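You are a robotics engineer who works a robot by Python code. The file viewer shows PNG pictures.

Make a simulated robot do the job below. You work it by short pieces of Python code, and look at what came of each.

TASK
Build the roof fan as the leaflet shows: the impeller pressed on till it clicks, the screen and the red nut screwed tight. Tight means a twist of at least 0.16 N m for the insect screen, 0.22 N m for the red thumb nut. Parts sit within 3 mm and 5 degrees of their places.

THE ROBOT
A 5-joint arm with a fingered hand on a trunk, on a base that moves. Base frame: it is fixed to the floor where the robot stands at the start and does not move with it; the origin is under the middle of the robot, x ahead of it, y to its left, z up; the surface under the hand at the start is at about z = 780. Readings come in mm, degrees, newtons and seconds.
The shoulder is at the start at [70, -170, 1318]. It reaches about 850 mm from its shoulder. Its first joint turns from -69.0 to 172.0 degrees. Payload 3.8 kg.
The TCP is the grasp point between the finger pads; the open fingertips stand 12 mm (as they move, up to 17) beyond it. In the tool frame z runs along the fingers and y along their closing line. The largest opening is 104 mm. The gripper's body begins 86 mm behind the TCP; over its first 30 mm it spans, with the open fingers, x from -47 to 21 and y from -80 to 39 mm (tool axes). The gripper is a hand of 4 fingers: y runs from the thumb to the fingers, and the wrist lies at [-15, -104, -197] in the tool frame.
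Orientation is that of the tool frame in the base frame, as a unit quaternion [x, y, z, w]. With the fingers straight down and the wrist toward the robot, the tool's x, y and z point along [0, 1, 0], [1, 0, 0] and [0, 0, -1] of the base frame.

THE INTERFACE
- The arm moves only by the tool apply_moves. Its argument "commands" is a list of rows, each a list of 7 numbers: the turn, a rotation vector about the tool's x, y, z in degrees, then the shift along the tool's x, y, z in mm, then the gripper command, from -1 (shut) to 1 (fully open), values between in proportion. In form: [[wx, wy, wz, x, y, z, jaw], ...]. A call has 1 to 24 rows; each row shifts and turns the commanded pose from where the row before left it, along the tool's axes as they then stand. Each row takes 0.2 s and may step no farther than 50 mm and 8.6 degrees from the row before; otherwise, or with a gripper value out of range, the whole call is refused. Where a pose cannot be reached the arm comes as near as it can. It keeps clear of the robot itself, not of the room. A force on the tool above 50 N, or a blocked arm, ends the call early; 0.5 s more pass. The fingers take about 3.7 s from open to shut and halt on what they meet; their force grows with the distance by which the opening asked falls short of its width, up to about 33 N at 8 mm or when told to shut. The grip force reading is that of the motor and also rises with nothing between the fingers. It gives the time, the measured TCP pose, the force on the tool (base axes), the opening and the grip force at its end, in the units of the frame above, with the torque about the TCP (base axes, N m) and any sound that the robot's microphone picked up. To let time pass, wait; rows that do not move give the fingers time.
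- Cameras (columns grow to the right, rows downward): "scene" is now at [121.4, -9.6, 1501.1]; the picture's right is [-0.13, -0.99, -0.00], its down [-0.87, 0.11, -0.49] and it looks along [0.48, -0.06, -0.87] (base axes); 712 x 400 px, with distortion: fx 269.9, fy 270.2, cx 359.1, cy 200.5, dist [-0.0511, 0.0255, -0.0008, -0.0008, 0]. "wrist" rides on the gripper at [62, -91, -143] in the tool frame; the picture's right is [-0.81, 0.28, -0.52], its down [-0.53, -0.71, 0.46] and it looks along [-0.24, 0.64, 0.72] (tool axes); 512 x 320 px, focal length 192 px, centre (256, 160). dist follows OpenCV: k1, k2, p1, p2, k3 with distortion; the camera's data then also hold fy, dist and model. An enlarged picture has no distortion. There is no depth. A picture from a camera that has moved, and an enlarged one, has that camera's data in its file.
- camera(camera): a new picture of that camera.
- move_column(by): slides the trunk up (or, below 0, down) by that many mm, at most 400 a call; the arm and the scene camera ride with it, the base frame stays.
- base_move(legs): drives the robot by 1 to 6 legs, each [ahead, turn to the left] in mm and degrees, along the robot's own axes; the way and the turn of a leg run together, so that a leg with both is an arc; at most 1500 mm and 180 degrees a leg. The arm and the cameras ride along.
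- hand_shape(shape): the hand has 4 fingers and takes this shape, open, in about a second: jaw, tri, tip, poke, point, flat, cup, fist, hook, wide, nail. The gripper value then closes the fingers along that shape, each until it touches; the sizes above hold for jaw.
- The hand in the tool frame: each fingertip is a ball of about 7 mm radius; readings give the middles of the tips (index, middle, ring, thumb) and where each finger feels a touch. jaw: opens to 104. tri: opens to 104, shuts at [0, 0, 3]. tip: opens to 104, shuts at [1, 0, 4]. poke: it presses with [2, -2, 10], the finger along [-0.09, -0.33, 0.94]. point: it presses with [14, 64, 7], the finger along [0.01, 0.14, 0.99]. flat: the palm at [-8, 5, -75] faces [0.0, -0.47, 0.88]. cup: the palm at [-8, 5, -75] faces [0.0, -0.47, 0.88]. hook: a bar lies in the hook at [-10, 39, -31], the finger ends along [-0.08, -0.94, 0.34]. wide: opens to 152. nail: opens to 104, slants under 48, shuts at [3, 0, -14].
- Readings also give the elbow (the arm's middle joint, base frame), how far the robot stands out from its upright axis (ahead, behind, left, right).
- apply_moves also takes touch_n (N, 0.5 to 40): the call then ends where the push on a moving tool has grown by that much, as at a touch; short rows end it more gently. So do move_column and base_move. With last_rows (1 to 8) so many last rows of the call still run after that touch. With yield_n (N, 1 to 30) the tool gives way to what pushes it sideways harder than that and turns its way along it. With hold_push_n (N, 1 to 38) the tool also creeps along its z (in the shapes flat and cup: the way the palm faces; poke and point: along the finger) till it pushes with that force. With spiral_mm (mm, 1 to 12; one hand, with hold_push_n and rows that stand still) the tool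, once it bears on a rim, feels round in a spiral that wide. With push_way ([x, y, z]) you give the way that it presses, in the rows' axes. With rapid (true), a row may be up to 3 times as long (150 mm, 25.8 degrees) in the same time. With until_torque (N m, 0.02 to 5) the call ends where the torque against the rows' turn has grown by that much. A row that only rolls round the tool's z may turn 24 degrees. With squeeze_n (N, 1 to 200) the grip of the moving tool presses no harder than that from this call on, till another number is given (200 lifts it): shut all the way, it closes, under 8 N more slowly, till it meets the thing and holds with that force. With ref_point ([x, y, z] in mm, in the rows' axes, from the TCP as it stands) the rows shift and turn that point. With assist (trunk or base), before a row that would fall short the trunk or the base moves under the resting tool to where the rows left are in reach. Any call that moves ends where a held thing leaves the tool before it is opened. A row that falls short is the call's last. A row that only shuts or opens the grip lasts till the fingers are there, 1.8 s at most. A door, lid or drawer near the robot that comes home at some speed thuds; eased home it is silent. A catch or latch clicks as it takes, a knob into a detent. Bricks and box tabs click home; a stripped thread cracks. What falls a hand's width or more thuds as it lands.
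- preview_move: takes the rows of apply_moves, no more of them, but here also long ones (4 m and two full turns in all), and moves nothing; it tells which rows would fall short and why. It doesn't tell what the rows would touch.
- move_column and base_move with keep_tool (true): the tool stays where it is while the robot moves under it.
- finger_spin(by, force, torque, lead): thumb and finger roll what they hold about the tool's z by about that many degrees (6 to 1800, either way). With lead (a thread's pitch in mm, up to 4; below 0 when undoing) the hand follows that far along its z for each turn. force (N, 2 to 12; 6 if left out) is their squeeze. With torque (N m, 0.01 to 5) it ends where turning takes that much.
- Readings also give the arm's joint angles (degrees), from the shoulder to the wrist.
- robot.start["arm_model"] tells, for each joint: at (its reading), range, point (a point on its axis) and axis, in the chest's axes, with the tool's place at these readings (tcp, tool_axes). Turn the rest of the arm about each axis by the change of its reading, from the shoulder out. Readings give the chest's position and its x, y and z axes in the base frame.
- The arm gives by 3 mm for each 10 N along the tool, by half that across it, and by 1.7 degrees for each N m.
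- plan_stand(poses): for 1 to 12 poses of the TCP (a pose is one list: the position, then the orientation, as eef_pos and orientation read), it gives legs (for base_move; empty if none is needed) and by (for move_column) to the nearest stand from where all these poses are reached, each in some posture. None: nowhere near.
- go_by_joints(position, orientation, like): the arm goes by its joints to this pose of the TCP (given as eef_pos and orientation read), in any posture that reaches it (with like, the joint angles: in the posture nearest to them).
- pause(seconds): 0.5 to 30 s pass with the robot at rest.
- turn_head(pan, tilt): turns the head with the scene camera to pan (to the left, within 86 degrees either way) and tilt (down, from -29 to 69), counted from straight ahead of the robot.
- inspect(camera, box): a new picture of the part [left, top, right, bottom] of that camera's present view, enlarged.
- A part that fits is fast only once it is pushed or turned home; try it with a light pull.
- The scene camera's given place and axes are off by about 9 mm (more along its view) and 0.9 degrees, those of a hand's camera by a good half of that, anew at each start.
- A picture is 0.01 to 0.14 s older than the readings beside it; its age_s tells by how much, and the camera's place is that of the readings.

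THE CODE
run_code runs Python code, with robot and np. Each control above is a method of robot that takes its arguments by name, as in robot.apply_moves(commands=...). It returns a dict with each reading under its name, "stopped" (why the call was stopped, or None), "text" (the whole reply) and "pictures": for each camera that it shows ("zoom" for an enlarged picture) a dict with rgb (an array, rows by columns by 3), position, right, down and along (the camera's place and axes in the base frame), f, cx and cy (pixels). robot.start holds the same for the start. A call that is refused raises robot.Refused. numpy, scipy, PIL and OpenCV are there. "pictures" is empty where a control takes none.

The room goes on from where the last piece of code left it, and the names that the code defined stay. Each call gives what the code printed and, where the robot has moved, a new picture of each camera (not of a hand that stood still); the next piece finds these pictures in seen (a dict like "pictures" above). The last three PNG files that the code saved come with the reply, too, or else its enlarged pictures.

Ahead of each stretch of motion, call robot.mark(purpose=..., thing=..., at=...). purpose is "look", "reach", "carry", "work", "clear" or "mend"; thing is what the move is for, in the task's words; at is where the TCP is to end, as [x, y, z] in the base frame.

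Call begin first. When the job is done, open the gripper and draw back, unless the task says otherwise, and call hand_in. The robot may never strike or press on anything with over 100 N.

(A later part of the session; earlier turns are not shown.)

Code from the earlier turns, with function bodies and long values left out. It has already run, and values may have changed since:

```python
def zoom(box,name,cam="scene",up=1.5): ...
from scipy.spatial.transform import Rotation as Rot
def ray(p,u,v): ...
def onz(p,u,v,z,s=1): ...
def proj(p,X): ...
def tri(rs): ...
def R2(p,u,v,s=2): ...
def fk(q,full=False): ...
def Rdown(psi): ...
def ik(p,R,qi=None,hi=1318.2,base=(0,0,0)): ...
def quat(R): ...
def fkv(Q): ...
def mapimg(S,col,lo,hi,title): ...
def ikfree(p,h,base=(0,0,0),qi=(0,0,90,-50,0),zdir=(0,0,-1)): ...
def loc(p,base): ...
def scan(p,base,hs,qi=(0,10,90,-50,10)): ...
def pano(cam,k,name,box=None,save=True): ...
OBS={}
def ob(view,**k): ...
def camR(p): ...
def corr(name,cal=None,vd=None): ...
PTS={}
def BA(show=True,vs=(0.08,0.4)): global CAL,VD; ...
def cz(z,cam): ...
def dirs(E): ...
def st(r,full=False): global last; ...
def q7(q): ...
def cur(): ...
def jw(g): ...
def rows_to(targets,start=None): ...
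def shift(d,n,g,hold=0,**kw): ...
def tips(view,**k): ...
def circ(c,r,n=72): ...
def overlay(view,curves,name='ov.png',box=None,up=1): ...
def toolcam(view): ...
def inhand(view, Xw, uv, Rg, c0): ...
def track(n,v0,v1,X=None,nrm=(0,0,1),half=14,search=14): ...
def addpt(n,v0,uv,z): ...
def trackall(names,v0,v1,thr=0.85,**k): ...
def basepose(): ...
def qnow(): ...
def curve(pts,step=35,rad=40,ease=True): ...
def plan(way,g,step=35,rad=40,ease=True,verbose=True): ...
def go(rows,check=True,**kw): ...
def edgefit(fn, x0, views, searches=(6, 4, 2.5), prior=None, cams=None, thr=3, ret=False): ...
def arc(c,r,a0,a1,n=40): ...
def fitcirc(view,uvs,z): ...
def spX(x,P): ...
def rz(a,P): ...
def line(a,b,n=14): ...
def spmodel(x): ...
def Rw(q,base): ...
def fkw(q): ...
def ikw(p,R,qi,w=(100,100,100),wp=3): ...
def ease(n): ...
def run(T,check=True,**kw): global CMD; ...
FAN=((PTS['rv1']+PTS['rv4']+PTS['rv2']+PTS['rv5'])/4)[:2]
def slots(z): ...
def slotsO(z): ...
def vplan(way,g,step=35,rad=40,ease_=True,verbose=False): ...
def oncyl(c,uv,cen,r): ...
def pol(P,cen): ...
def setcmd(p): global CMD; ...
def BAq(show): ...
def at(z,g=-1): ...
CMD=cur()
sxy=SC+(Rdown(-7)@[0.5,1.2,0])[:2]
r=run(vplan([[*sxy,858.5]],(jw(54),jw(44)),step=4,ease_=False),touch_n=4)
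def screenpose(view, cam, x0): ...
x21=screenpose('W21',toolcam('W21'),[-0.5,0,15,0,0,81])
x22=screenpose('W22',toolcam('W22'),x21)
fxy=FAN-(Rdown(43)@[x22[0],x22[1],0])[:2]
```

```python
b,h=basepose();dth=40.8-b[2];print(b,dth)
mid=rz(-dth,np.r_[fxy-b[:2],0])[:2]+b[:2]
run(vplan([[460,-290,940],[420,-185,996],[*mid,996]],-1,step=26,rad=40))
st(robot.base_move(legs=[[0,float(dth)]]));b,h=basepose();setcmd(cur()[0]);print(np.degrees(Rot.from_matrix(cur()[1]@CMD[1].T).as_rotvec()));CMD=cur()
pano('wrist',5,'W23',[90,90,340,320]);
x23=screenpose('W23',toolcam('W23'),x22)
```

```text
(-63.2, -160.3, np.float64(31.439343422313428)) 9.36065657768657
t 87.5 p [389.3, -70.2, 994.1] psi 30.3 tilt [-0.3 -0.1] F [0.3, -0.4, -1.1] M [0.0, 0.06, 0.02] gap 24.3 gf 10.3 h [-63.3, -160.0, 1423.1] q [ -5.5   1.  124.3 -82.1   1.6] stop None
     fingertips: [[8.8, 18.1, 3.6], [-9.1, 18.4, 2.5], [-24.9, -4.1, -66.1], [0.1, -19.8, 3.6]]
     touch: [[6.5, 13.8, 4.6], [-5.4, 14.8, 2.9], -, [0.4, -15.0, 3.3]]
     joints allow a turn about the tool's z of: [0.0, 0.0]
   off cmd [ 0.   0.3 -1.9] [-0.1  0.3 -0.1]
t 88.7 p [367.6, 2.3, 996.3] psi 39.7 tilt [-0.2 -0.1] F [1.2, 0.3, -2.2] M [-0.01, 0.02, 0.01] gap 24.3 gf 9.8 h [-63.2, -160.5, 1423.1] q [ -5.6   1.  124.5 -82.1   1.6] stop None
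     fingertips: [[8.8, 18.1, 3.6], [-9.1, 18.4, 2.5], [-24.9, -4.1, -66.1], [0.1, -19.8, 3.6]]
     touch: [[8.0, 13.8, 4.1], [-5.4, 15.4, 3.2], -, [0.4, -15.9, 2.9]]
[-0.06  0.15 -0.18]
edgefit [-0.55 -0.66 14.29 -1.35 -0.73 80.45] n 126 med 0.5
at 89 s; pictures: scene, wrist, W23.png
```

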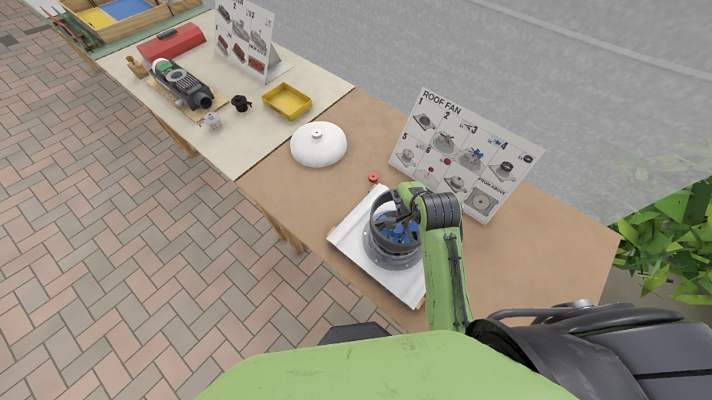

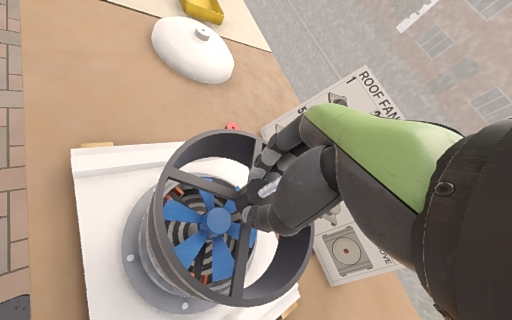

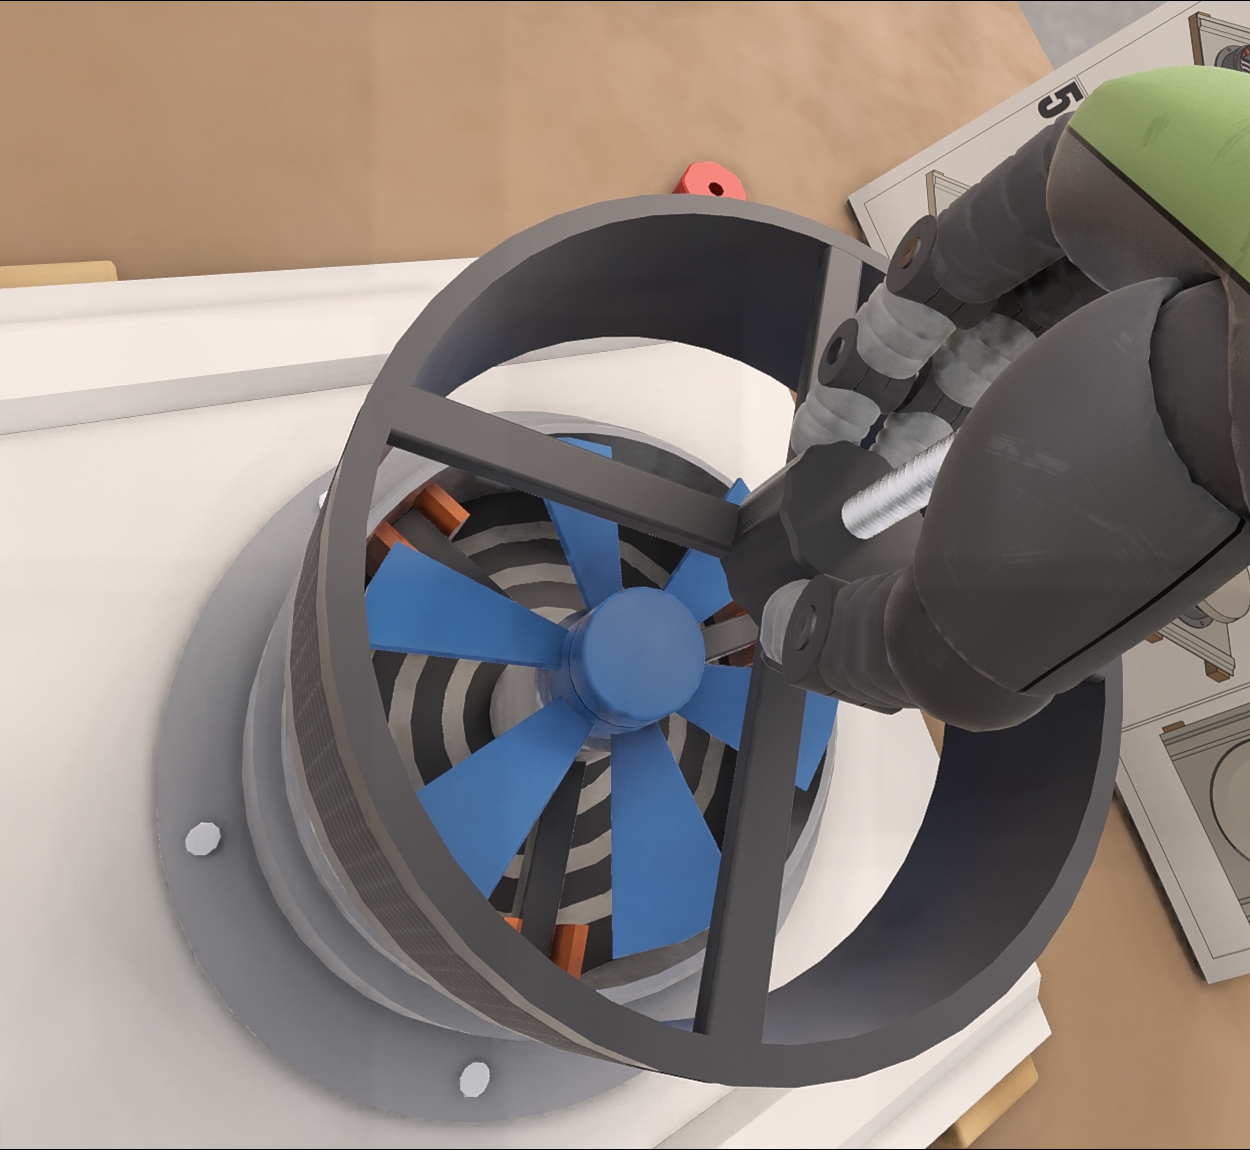

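```python
ob('W23',rv2=(203,838),rv1=(475,1079),shBR=(1051,1032),nut=(716,189),leafBL=(848,198))
BAq(['rv1','rv2'])
def truepose(view):
    c=corr(view);t=toolcam(view);Rc=np.c_[c['right'],c['down'],c['along']];Rt=np.c_[t['right'],t['down'],t['along']];R=Rc@Rt.T;return c['position']-R@t['position'],R
FAN=((PTS['rv1']+PTS['rv4']+PTS['rv2']+PTS['rv5']+PTS['rv3']+PTS['rv6'])/6)[:2];print(FAN)
p,R=truepose('W23');bot=p+R@(x23[:3]+Rot.from_rotvec(np.radians([x23[3]+0.2,x23[4]+0.2,0])).apply([0,0,64]));print(p,bot)
fxy=CMD[0][:2]+FAN-bot[:2]
run(vplan([[*fxy,985],[*fxy,952]],-1,step=12))
r=run(vplan([[*fxy,928]],-1,step=2,ease_=False),touch_n=3.5)
pano('wrist',5,'W24',[90,90,340,320]);pano('scene',6,'S24',[345,175,445,285]);
x24=screenpose('W24',toolcam('W24'),x23)
```

```text
scene [  1.01   0.25  -0.45  -7.24  -7.59 -14.73   0.08] sd [0.09 0.08 0.07 1.05 1.23 1.76 0.22]
wrist [-0.08  0.28  0.4  -0.93  0.51 -2.3   0.14] sd [0.08 0.08 0.07 0.63 0.48 0.84 0.21]
W23 5 med 0.5 [ 0.08  0.02  0.    0.1  -0.32  0.24] []
  rv1 [312.5 -76.2 819.2] [0.4 0.4 1.2]
  rv2 [273.7  10.6 818.9] [0.4 0.4 1.4]
[368.38   0.98]
[367.93   1.78 995.51] [368.91   1.22 917.24]
t 90.3 p [366.5, 2.2, 951.7] psi 39.8 tilt [-0.3 -0.1] F [0.4, 0.4, -0.7] M [-0.01, -0.01, 0.03] gap 24.3 gf 10.3 h [-63.3, -160.0, 1423.1] q [ -8.2   0.8 117.5 -72.5   1.5] stop None
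     fingertips: [[8.8, 18.1, 3.6], [-9.1, 18.4, 2.5], [-24.9, -4.1, -66.1], [0.1, -19.8, 3.6]]
     touch: [[6.6, 13.1, 2.6], [-5.8, 15.0, 2.9], -, [0.1, -15.0, 3.1]]
     joints allow a turn about the tool's z of: [0.0, 0.0]
   off cmd [-0.6  0.1 -0.3] [-0.1  0.3 -0.2]
t 92.6 p [368.5, 2.2, 938.2] psi 39.7 tilt [-0.1  0. ] F [-0.1, -0.5, 0.2] M [0.0, 0.0, 0.0] gap 23.5 gf 9.8 h [-63.6, -160.3, 1423.1] q [ -8.7   0.9 115.2 -69.6   1.6] stop stopped in row 9: the force on the tool changed by as much as was asked; the commanded pose now lies on the row's line, as far along as the tool got
     fingertips: [[8.8, 18.1, 3.6], [-9.1, 18.4, 2.5], [-24.9, -4.1, -66.1], [0.1, -19.8, 3.6]]
     touch: [[7.4, 14.6, 3.9], [-6.2, 14.8, 3.1], -, [0.4, -14.5, 2.9]]
     joints allow a turn about the tool's z of: [0.0, 0.0]
     stopped in row 9: the force on the tool changed by as much as was asked; the commanded pose now lies on the row's line, as far along as the tool got
   off cmd [0. 0. 0.] [0. 0. 0.]
edgefit [-0.44 -0.87 14.06 -0.3  -0.63 79.61] n 121 med 0.72
at 93 s; pictures: scene, wrist, W24.png, S24.png
```

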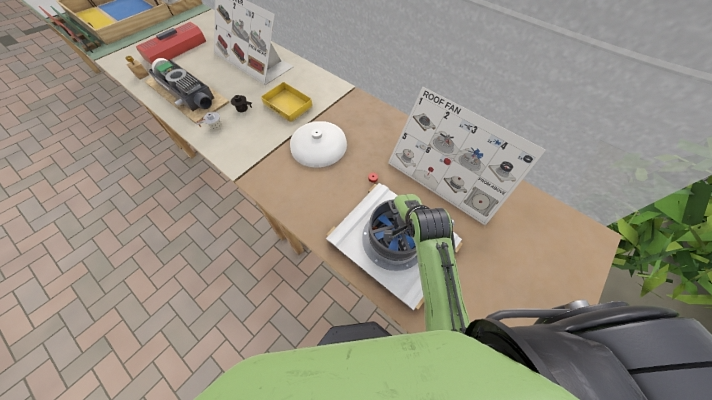

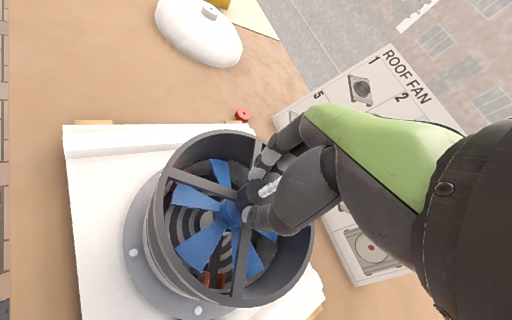

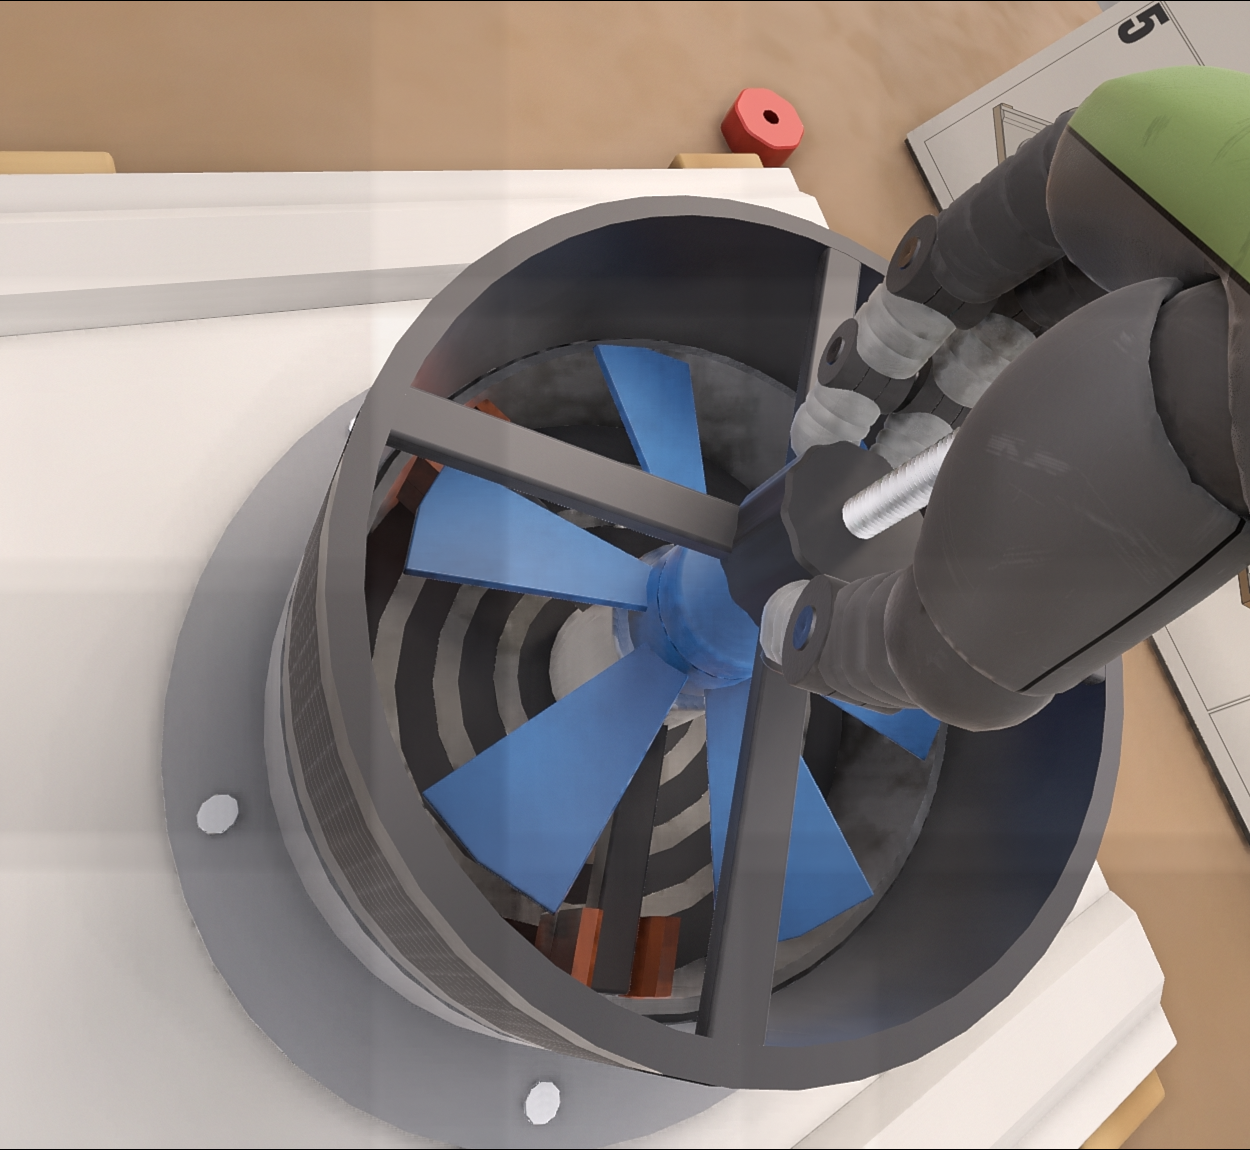

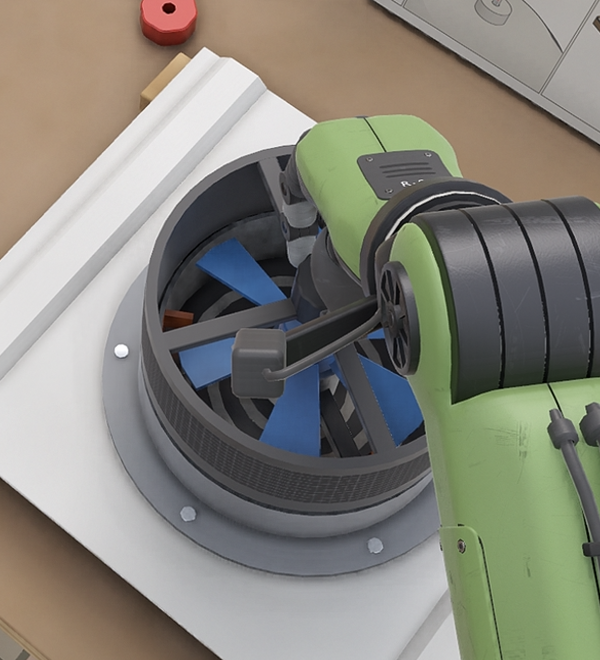

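```python
setcmd([*fxy,938.2])
robot.mark(purpose='reach',thing='insect screen',at=[*fxy,940])
run([(*CMD,jw(48))]+vplan([[*fxy,992]],(jw(48),jw(70)),step=20))
st(robot.hand_shape(shape='tip'))
pano('wrist',5,'W25',[90,90,340,320]);pano('scene',6,'S25',[345,165,445,285]);
```

```text
t 95.2 p [367.5, 2.2, 991.6] psi 39.7 tilt [-0.  -0.1] F [0.2, -0.5, -0.7] M [-0.02, 0.01, 0.02] gap 67.8 gf 0.1 h [-63.4, -160.2, 1423.1] q [ -6.    0.9 123.9 -81.    1.5] stop None
     fingertips: [[9.3, 42.0, 3.6], [-9.0, 42.3, 3.3], [-24.4, -7.2, -56.7], [0.6, -43.6, 3.0]]
     joints allow a turn about the tool's z of: [0.0, 0.0]
   off cmd [ 0.4  0.1 -0.4] [-0.1  0.  -0.2]
t 96.1 p [367.3, 2.3, 991.5] psi 39.7 tilt [-0.1  0. ] F [-0.4, 0.5, 0.4] M [0.01, 0.01, -0.01] gap 97.6 gf 0.1 h [-63.5, -160.2, 1423.1] q [ -6.    0.9 123.9 -81.    1.5] stop None
     fingertips: [[-0.2, 58.2, 1.9], [-8.9, -4.3, -44.9], [-24.4, -7.2, -56.7], [0.0, -59.2, 0.7]]
at 107 s; pictures: scene, wrist, W25.png, S25.png
```

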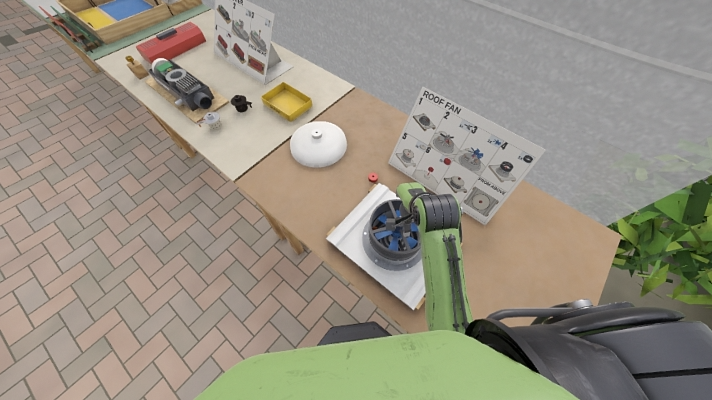

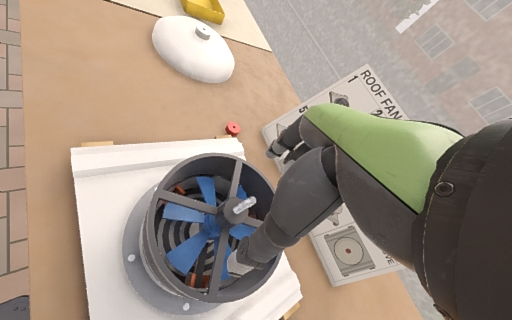

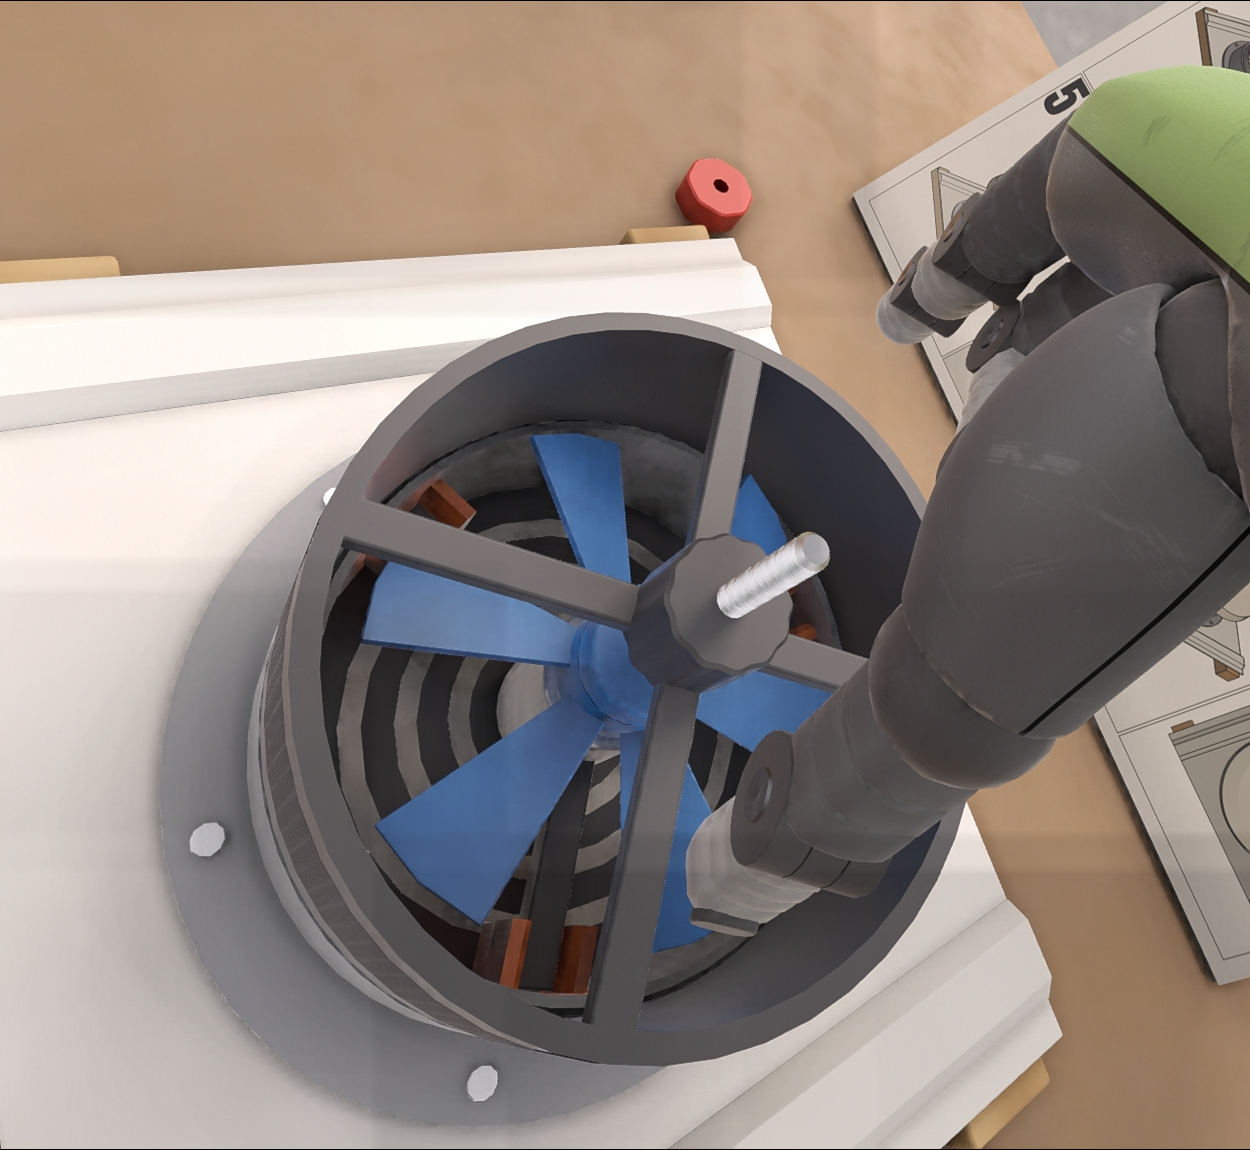

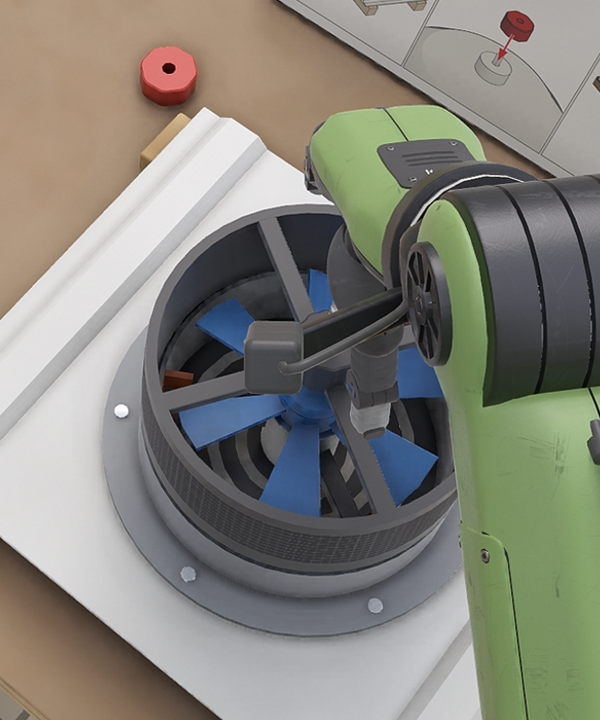

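```python
r=robot.camera(camera='wrist');print(r['text'])
print(robot.preview_move(commands=[[0,0,0,0,0,0,1]])['text'])
trackall(['rv2','rv1','shBR','nut','leafBL'],'W23','W25');trackall(['rv2','rv1','shBR','nut','leafBL'],'W23','W24');BAq(['rv1'])
x25=screenpose('W25',toolcam('W25'),[-0.5,0,67.5,0,0,79.5]);p,R=truepose('W25');print(p,p+R@x25[:3]);p4,R4=truepose('W24');print(p4,p4+R4@x24[:3])
print(onz(corr('W25'),815,552,979.7))
```

```text
taken
every row is in reach
fingertips at the last pose, as now bent (base frame): [[412.0, 40.0, 989.0], [370.0, -7.0, 1039.0], [378.0, -21.0, 1048.0], [322.0, -35.0, 991.0]]
W23 -> W25 5 ['rv2', 'rv1', 'shBR', 'nut', 'leafBL']
W23 -> W24 5 ['rv2', 'rv1', 'shBR', 'nut', 'leafBL']
scene [  1.01   0.25  -0.46  -7.23  -7.55 -14.8    0.08] sd [0.09 0.08 0.07 1.04 1.22 1.76 0.22]
wrist [-0.07  0.27  0.41 -0.92  0.54 -2.28  0.13] sd [0.08 0.08 0.07 0.62 0.47 0.83 0.21]
W25 5 med 0.39 [ 0.02  0.03  0.1  -0.28 -0.31  0.27] []
  rv1 [312.5 -76.2 819.3] [0.4 0.4 1.2]
edgefit [-1.26 -1.29 67.23 -0.5  -0.12 79.24] n 123 med 0.63
[367.21   2.39 990.99] [366.91   0.61 923.75]
[367.37   1.67 937.29] [366.97   0.79 923.22]
[367.01   0.46 979.7 ]
at 110 s; pictures: scene, wrist
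```

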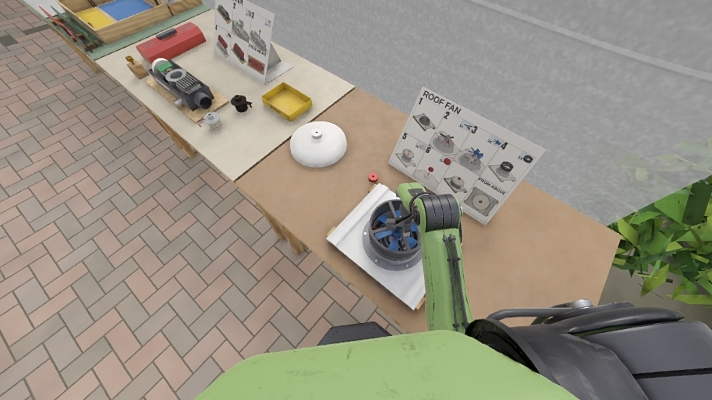

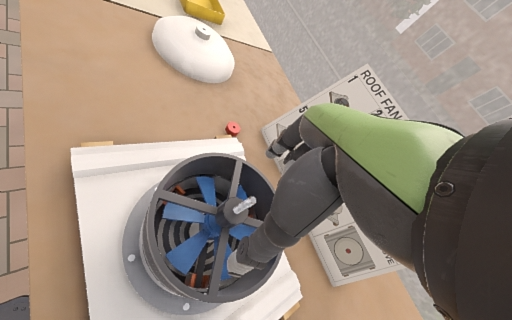

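```python
fxy=CMD[0][:2]+(CMD[1]@[-1.26-0.5,-1.29+0.5,0])[:2]
run(vplan([[*fxy,958]],(jw(98),jw(50)),step=5))
r=run(vplan([[*fxy,941.5]],(jw(50),jw(40)),step=2.5,ease_=False),touch_n=2.2)
pano('wrist',5,'W26',[200,120,330,260]);
```

```text
t 114.5 p [368.0, 1.2, 957.9] psi 39.7 tilt [-0.  -0.1] F [0.1, -0.1, 0.6] M [0.0, 0.0, 0.04] gap 54.1 gf 2.6 h [-63.5, -160.2, 1423.1] q [ -8.1   1.  118.7 -73.8   1.6] stop None
     fingertips: [[-0.6, 35.0, 4.0], [-9.7, -3.9, -46.8], [-24.4, -7.2, -56.7], [-0.8, -34.0, 2.9]]
     joints allow a turn about the tool's z of: [0.0, 0.0]
   off cmd [ 0.4  1.  -0.1] [-0.1  0.   0.1]
t 116.5 p [368.0, 0.3, 943.5] psi 39.7 tilt [-0.1  0. ] F [1.9, -1.5, 0.2] M [0.06, 0.07, -0.01] gap 41.2 gf 0.1 h [-63.1, -160.5, 1423.1] q [ -8.5   0.9 116.4 -71.    1.6] stop stopped in row 7: the force on the tool changed by as much as was asked; the commanded pose now lies on the row's line, as far along as the tool got
     fingertips: [[-0.1, 27.5, 4.4], [-9.1, -3.7, -45.8], [-25.5, -7.2, -54.9], [-0.1, -29.4, 3.3]]
     touch: [-, [-3.9, 0.9, -30.9], -, -]
     joints allow a turn about the tool's z of: [0.0, 0.0]
     stopped in row 7: the force on the tool changed by as much as was asked; the commanded pose now lies on the row's line, as far along as the tool got
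   off cmd [0. 0. 0.] [0. 0. 0.]
at 117 s; pictures: scene, wrist, W26.png
```

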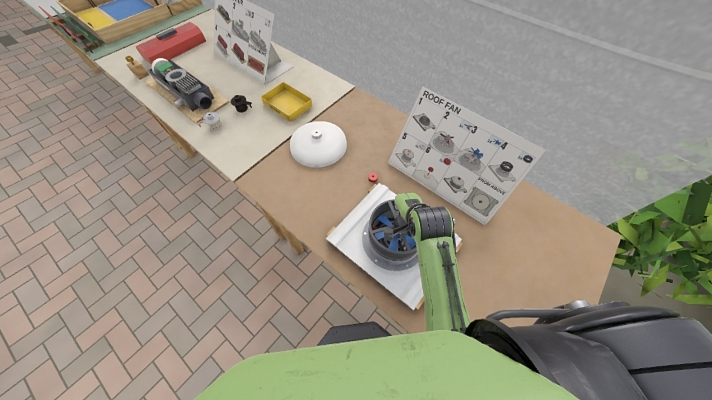

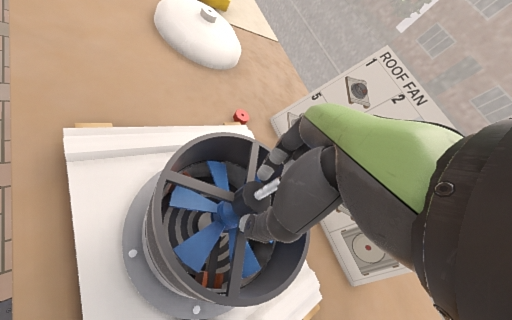

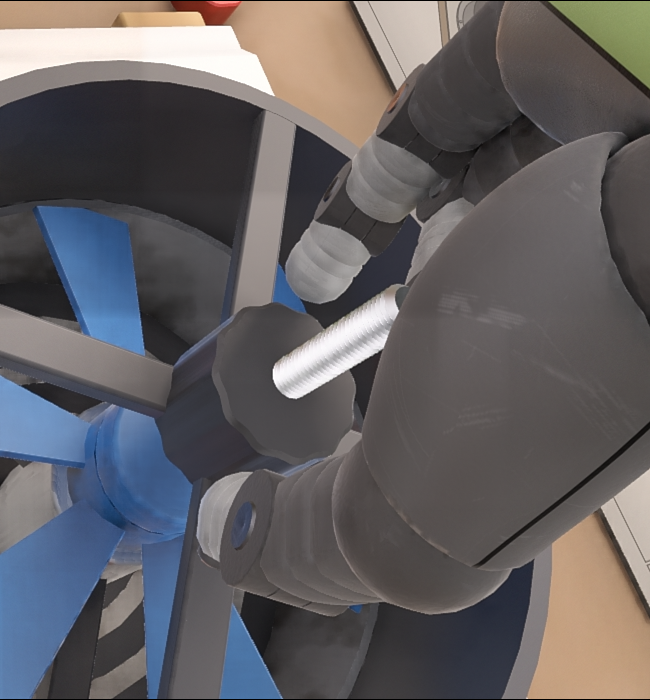

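```python
def chk(name,x0,ref='W24',save=False):
    pano('wrist',5,name,[90,90,340,320],save=save)
    trackall(['rv2','rv1','shBR','nut','leafBL'],ref,name);BAq(['none'])
    x=screenpose(name,toolcam(name),x0);p,R=truepose(name);n=R@Rot.from_rotvec(np.radians([x[3],x[4],0])).apply([0,0,-1])
    print('tcp',p,'screen top',p+R@x[:3],'lean deg',np.degrees(n[:2]));return x
for v,x in(('W24',x24),('W25',x25)):
    p,R=truepose(v);print(np.degrees((R@Rot.from_rotvec(np.radians([x[3],x[4],0])).apply([0,0,-1]))[:2]))
x26=chk('W26',[1,-0.5,19.5,0,0,79.5],save=True)
```

```text
[-0.57  0.25]
[-0.38 -0.24]
W24 -> W26 5 ['rv2', 'rv1', 'shBR', 'nut', 'leafBL']
scene [  1.02   0.25  -0.45  -7.29  -7.56 -14.87   0.08] sd [0.08 0.08 0.07 1.04 1.22 1.76 0.22]
wrist [-0.07  0.27  0.42 -0.96  0.55 -2.39  0.13] sd [0.08 0.08 0.07 0.62 0.47 0.83 0.21]
W25 5 med 0.31 [ 0.03  0.04  0.1  -0.24 -0.39  0.35] []
W26 5 med 0.53 [-0.09 -0.03  0.01 -0.43  1.08 -0.87] []
edgefit [ 0.01 -0.86 20.36 -0.35 -0.68 79.42] n 122 med 0.75
tcp [367.83   1.47 943.95] screen top [367.09   0.95 923.59] lean deg [-0.49  0.26]
at 117 s; pictures: W26.png
```

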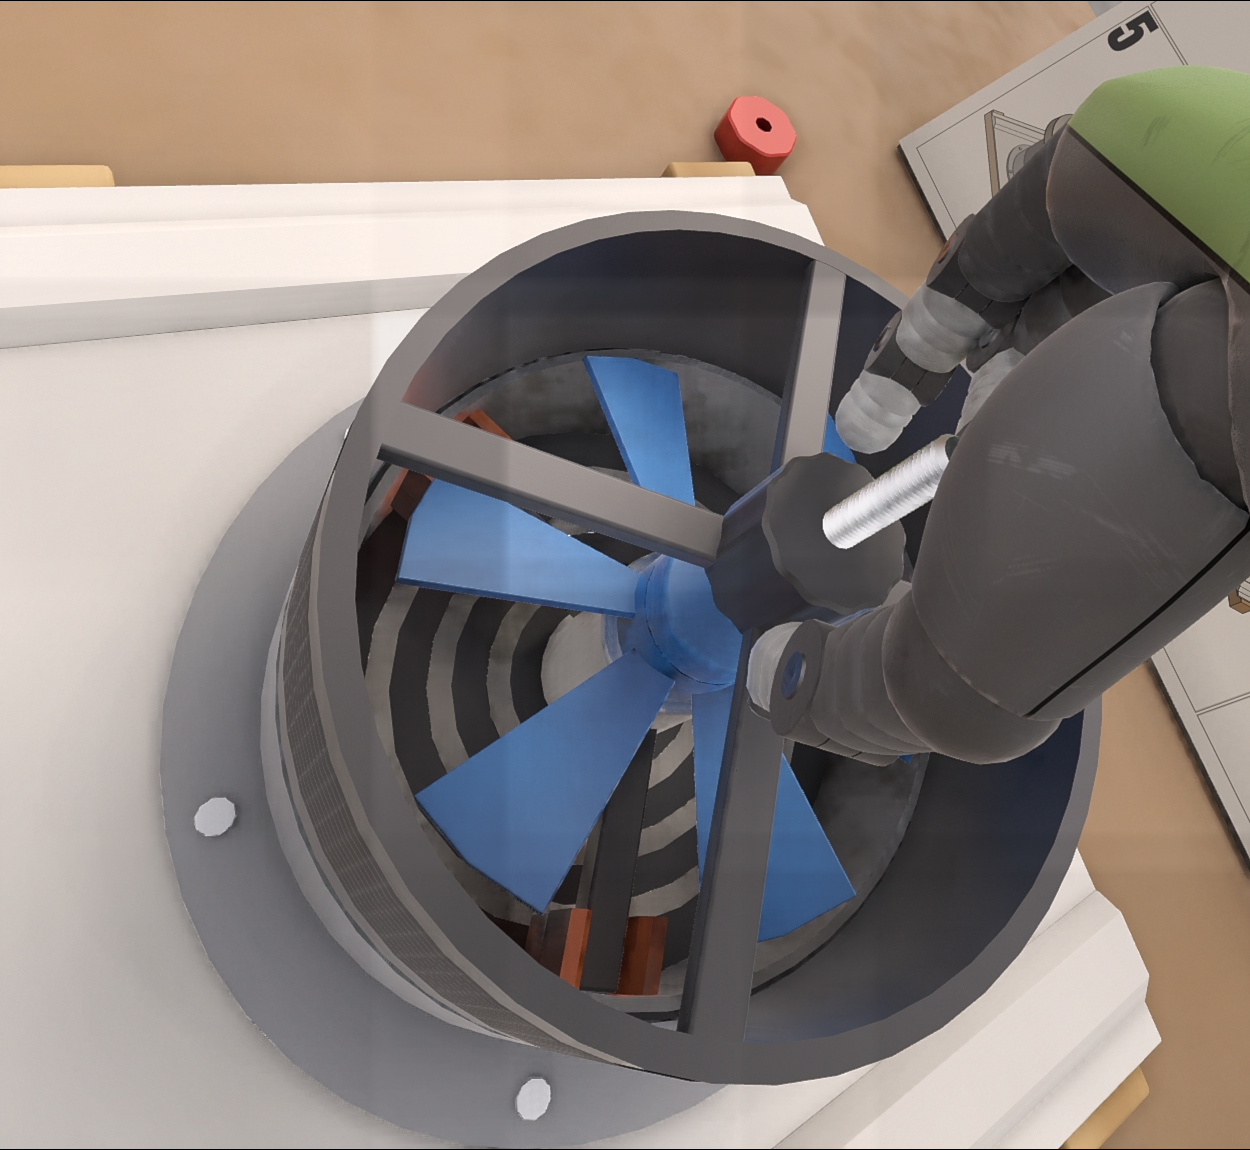

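```python
setcmd([*fxy,943.5])
fxy=fxy+(CMD[1]@[-2.0,-0.5,0])[:2]
run(vplan([[*fxy,940.5]],jw(40),step=2,ease_=False))
robot.mark(purpose='work',thing='insect screen',at=[*fxy,934])
st(robot.finger_spin(by=300,force=8,torque=0.2,lead=3));CMD=cur()
x27=chk('W27',[2,-0.5,17,0,0,79.5],save=True)
```

```text
t 117.3 p [369.5, 0.3, 941.7] psi 39.4 tilt [-0.2 -0.1] F [-0.6, -0.2, -0.3] M [0.0, 0.03, 0.0] gap 41.2 gf 0.0 h [-63.4, -160.2, 1423.1] q [ -8.8   1.2 116.  -70.4   1.9] stop None
     fingertips: [[-0.1, 27.5, 4.4], [-9.0, -4.0, -46.8], [-25.5, -7.2, -54.9], [0.5, -26.7, 3.1]]
     joints allow a turn about the tool's z of: [0.0, 0.0]
   off cmd [1.  1.9 1.2] [-0.1  0.2  0. ]
t 136.5 p [369.1, -1.9, 939.6] psi 39.4 tilt [-0.  -0.1] F [-0.5, 0.2, 0.4] M [0.01, -0.02, 0.0] gap 30.3 gf 0.1 h [-63.5, -160.2, 1423.1] q [ -8.9   1.3 115.7 -69.9   1.9] stop None
     mean force: [1.09, 0.44, 0.23]
     fingertips: [[8.1, 22.7, 5.4], [-8.8, -3.3, -50.0], [-24.4, -5.2, -59.3], [-7.6, -22.8, 2.7]]
     fingers rolled: 301.0
     strokes: 8
W24 -> W27 5 ['rv2', 'rv1', 'shBR', 'nut', 'leafBL']
scene [  1.02   0.25  -0.45  -7.28  -7.57 -14.86   0.08] sd [0.08 0.08 0.07 1.04 1.22 1.76 0.22]
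wrist [-0.07  0.27  0.43 -0.97  0.54 -2.37  0.13] sd [0.08 0.08 0.07 0.62 0.47 0.83 0.21]
W26 5 med 0.51 [-0.09 -0.03 -0.   -0.41  1.08 -0.89] []
W27 5 med 0.54 [-0.    0.03  0.07 -0.21 -0.09  0.25] []
edgefit [ 2.45  0.11 20.06 -0.27 -0.15 80.48] n 113 med 0.63
tcp [368.67  -1.28 939.09] screen top [367.16   0.65 919.03] lean deg [-0.2   0.02]
at 137 s; pictures: scene, wrist, W27.png
```

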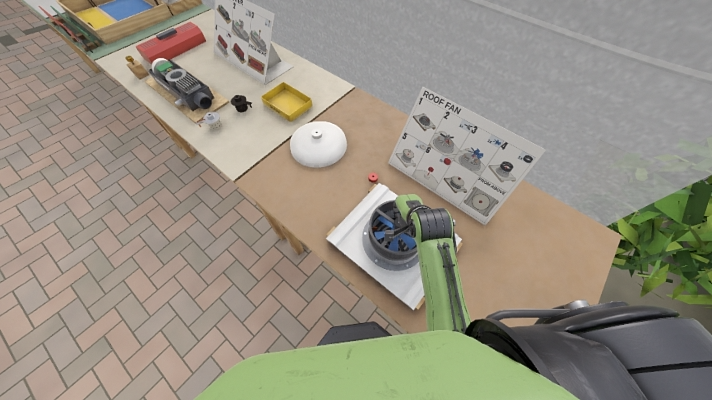

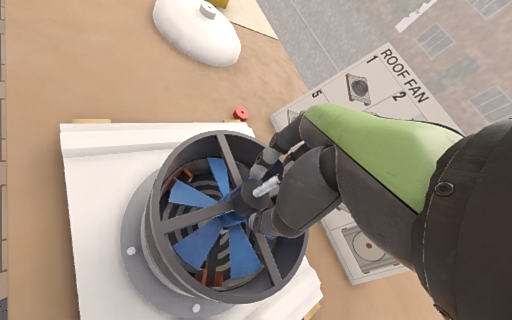

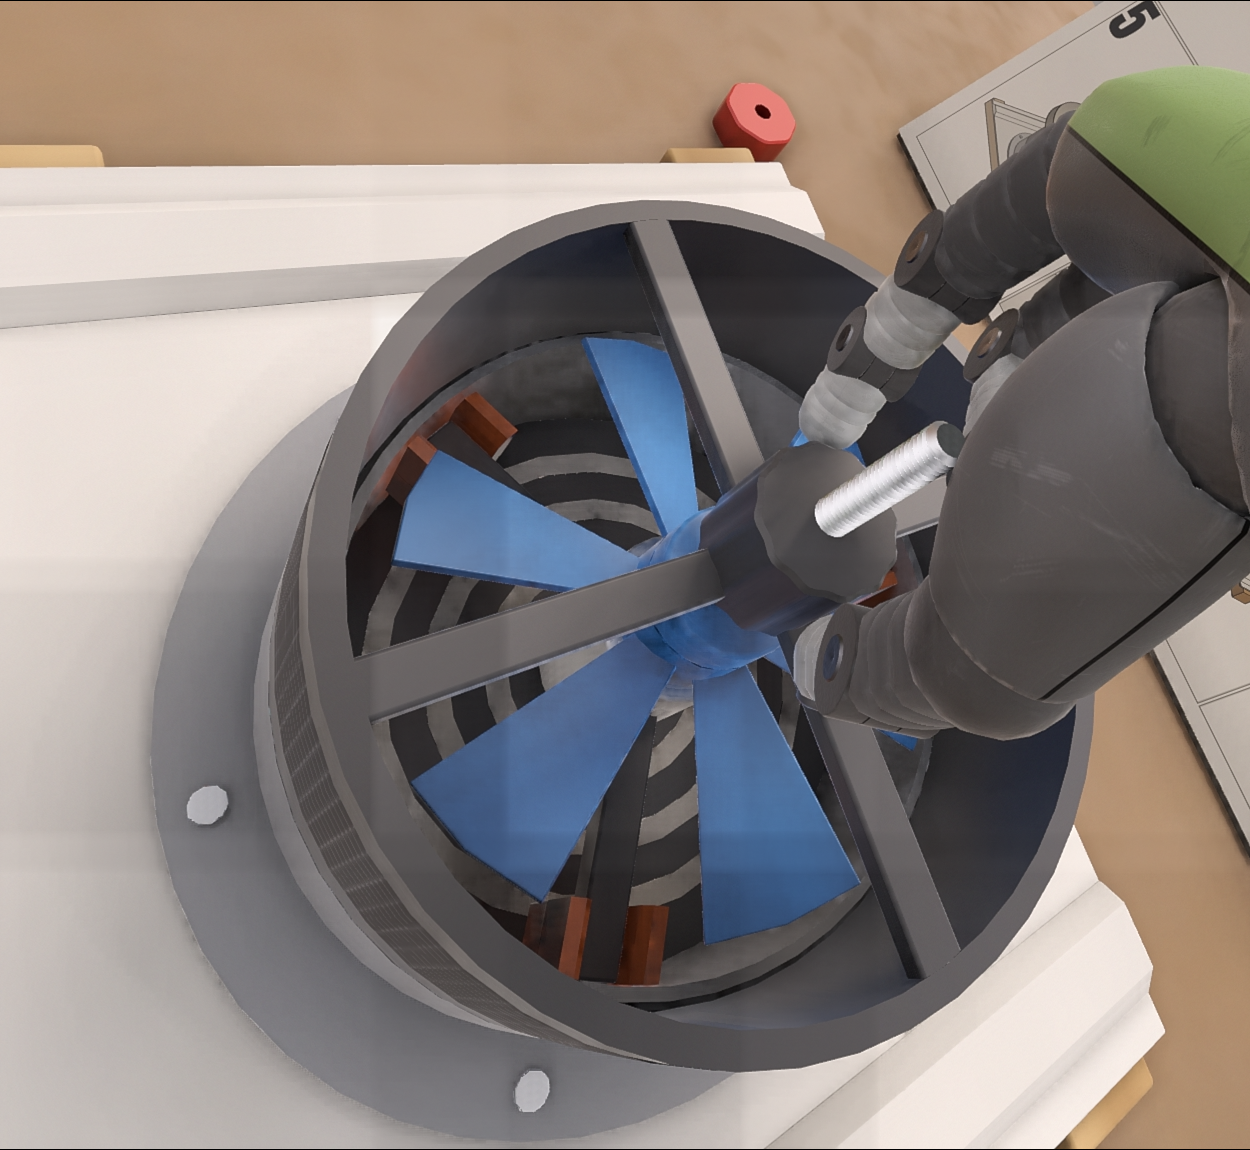

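```python
st(robot.finger_spin(by=450,force=11,torque=0.24,lead=4));CMD=cur()
x28=chk('W28',[2,-0.5,20.5,0,0,79.5],save=True)
```

```text
t 153.0 p [369.9, 0.0, 936.1] psi 39.3 tilt [-0.  -0.1] F [0.8, 0.9, 0.0] M [0.03, 0.05, 0.03] gap 24.1 gf 10.1 h [-63.2, -159.9, 1423.1] q [ -8.8   1.3 115.  -69.4   2.2] stop the wrist has no room to roll
     mean force: [1.14, 1.31, -0.03]
     fingertips: [[0.0, 18.5, 4.1], [-9.1, -3.0, -58.5], [-24.7, -5.9, -65.1], [0.3, -21.3, 2.5]]
     touch: [[-0.4, 15.1, 4.3], -, -, [-0.5, -15.7, 2.7]]
     fingers rolled: 136.0
     strokes: 4
     stopped: the wrist has no room to roll
W24 -> W28 5 ['rv2', 'rv1', 'shBR', 'nut', 'leafBL']
scene [  1.02   0.25  -0.45  -7.32  -7.58 -14.86   0.08] sd [0.08 0.08 0.07 1.04 1.21 1.76 0.22]
wrist [-0.08  0.27  0.43 -1.    0.51 -2.41  0.13] sd [0.08 0.07 0.07 0.62 0.47 0.83 0.21]
W26 5 med 0.45 [-0.08 -0.03  0.   -0.39  1.06 -0.82] []
W27 5 med 0.45 [-0.    0.03  0.07 -0.19 -0.11  0.32] []
W28 5 med 0.65 [-0.04 -0.02 -0.   -0.26  0.26 -0.77] []
edgefit [ 2.52 -1.53 18.76 -0.3  -0.2  80.04] n 113 med 0.81
tcp [370.01  -0.37 936.17] screen top [367.2    0.62 917.42] lean deg [-0.26 -0.08]
at 153 s; pictures: scene, wrist, W28.png
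```

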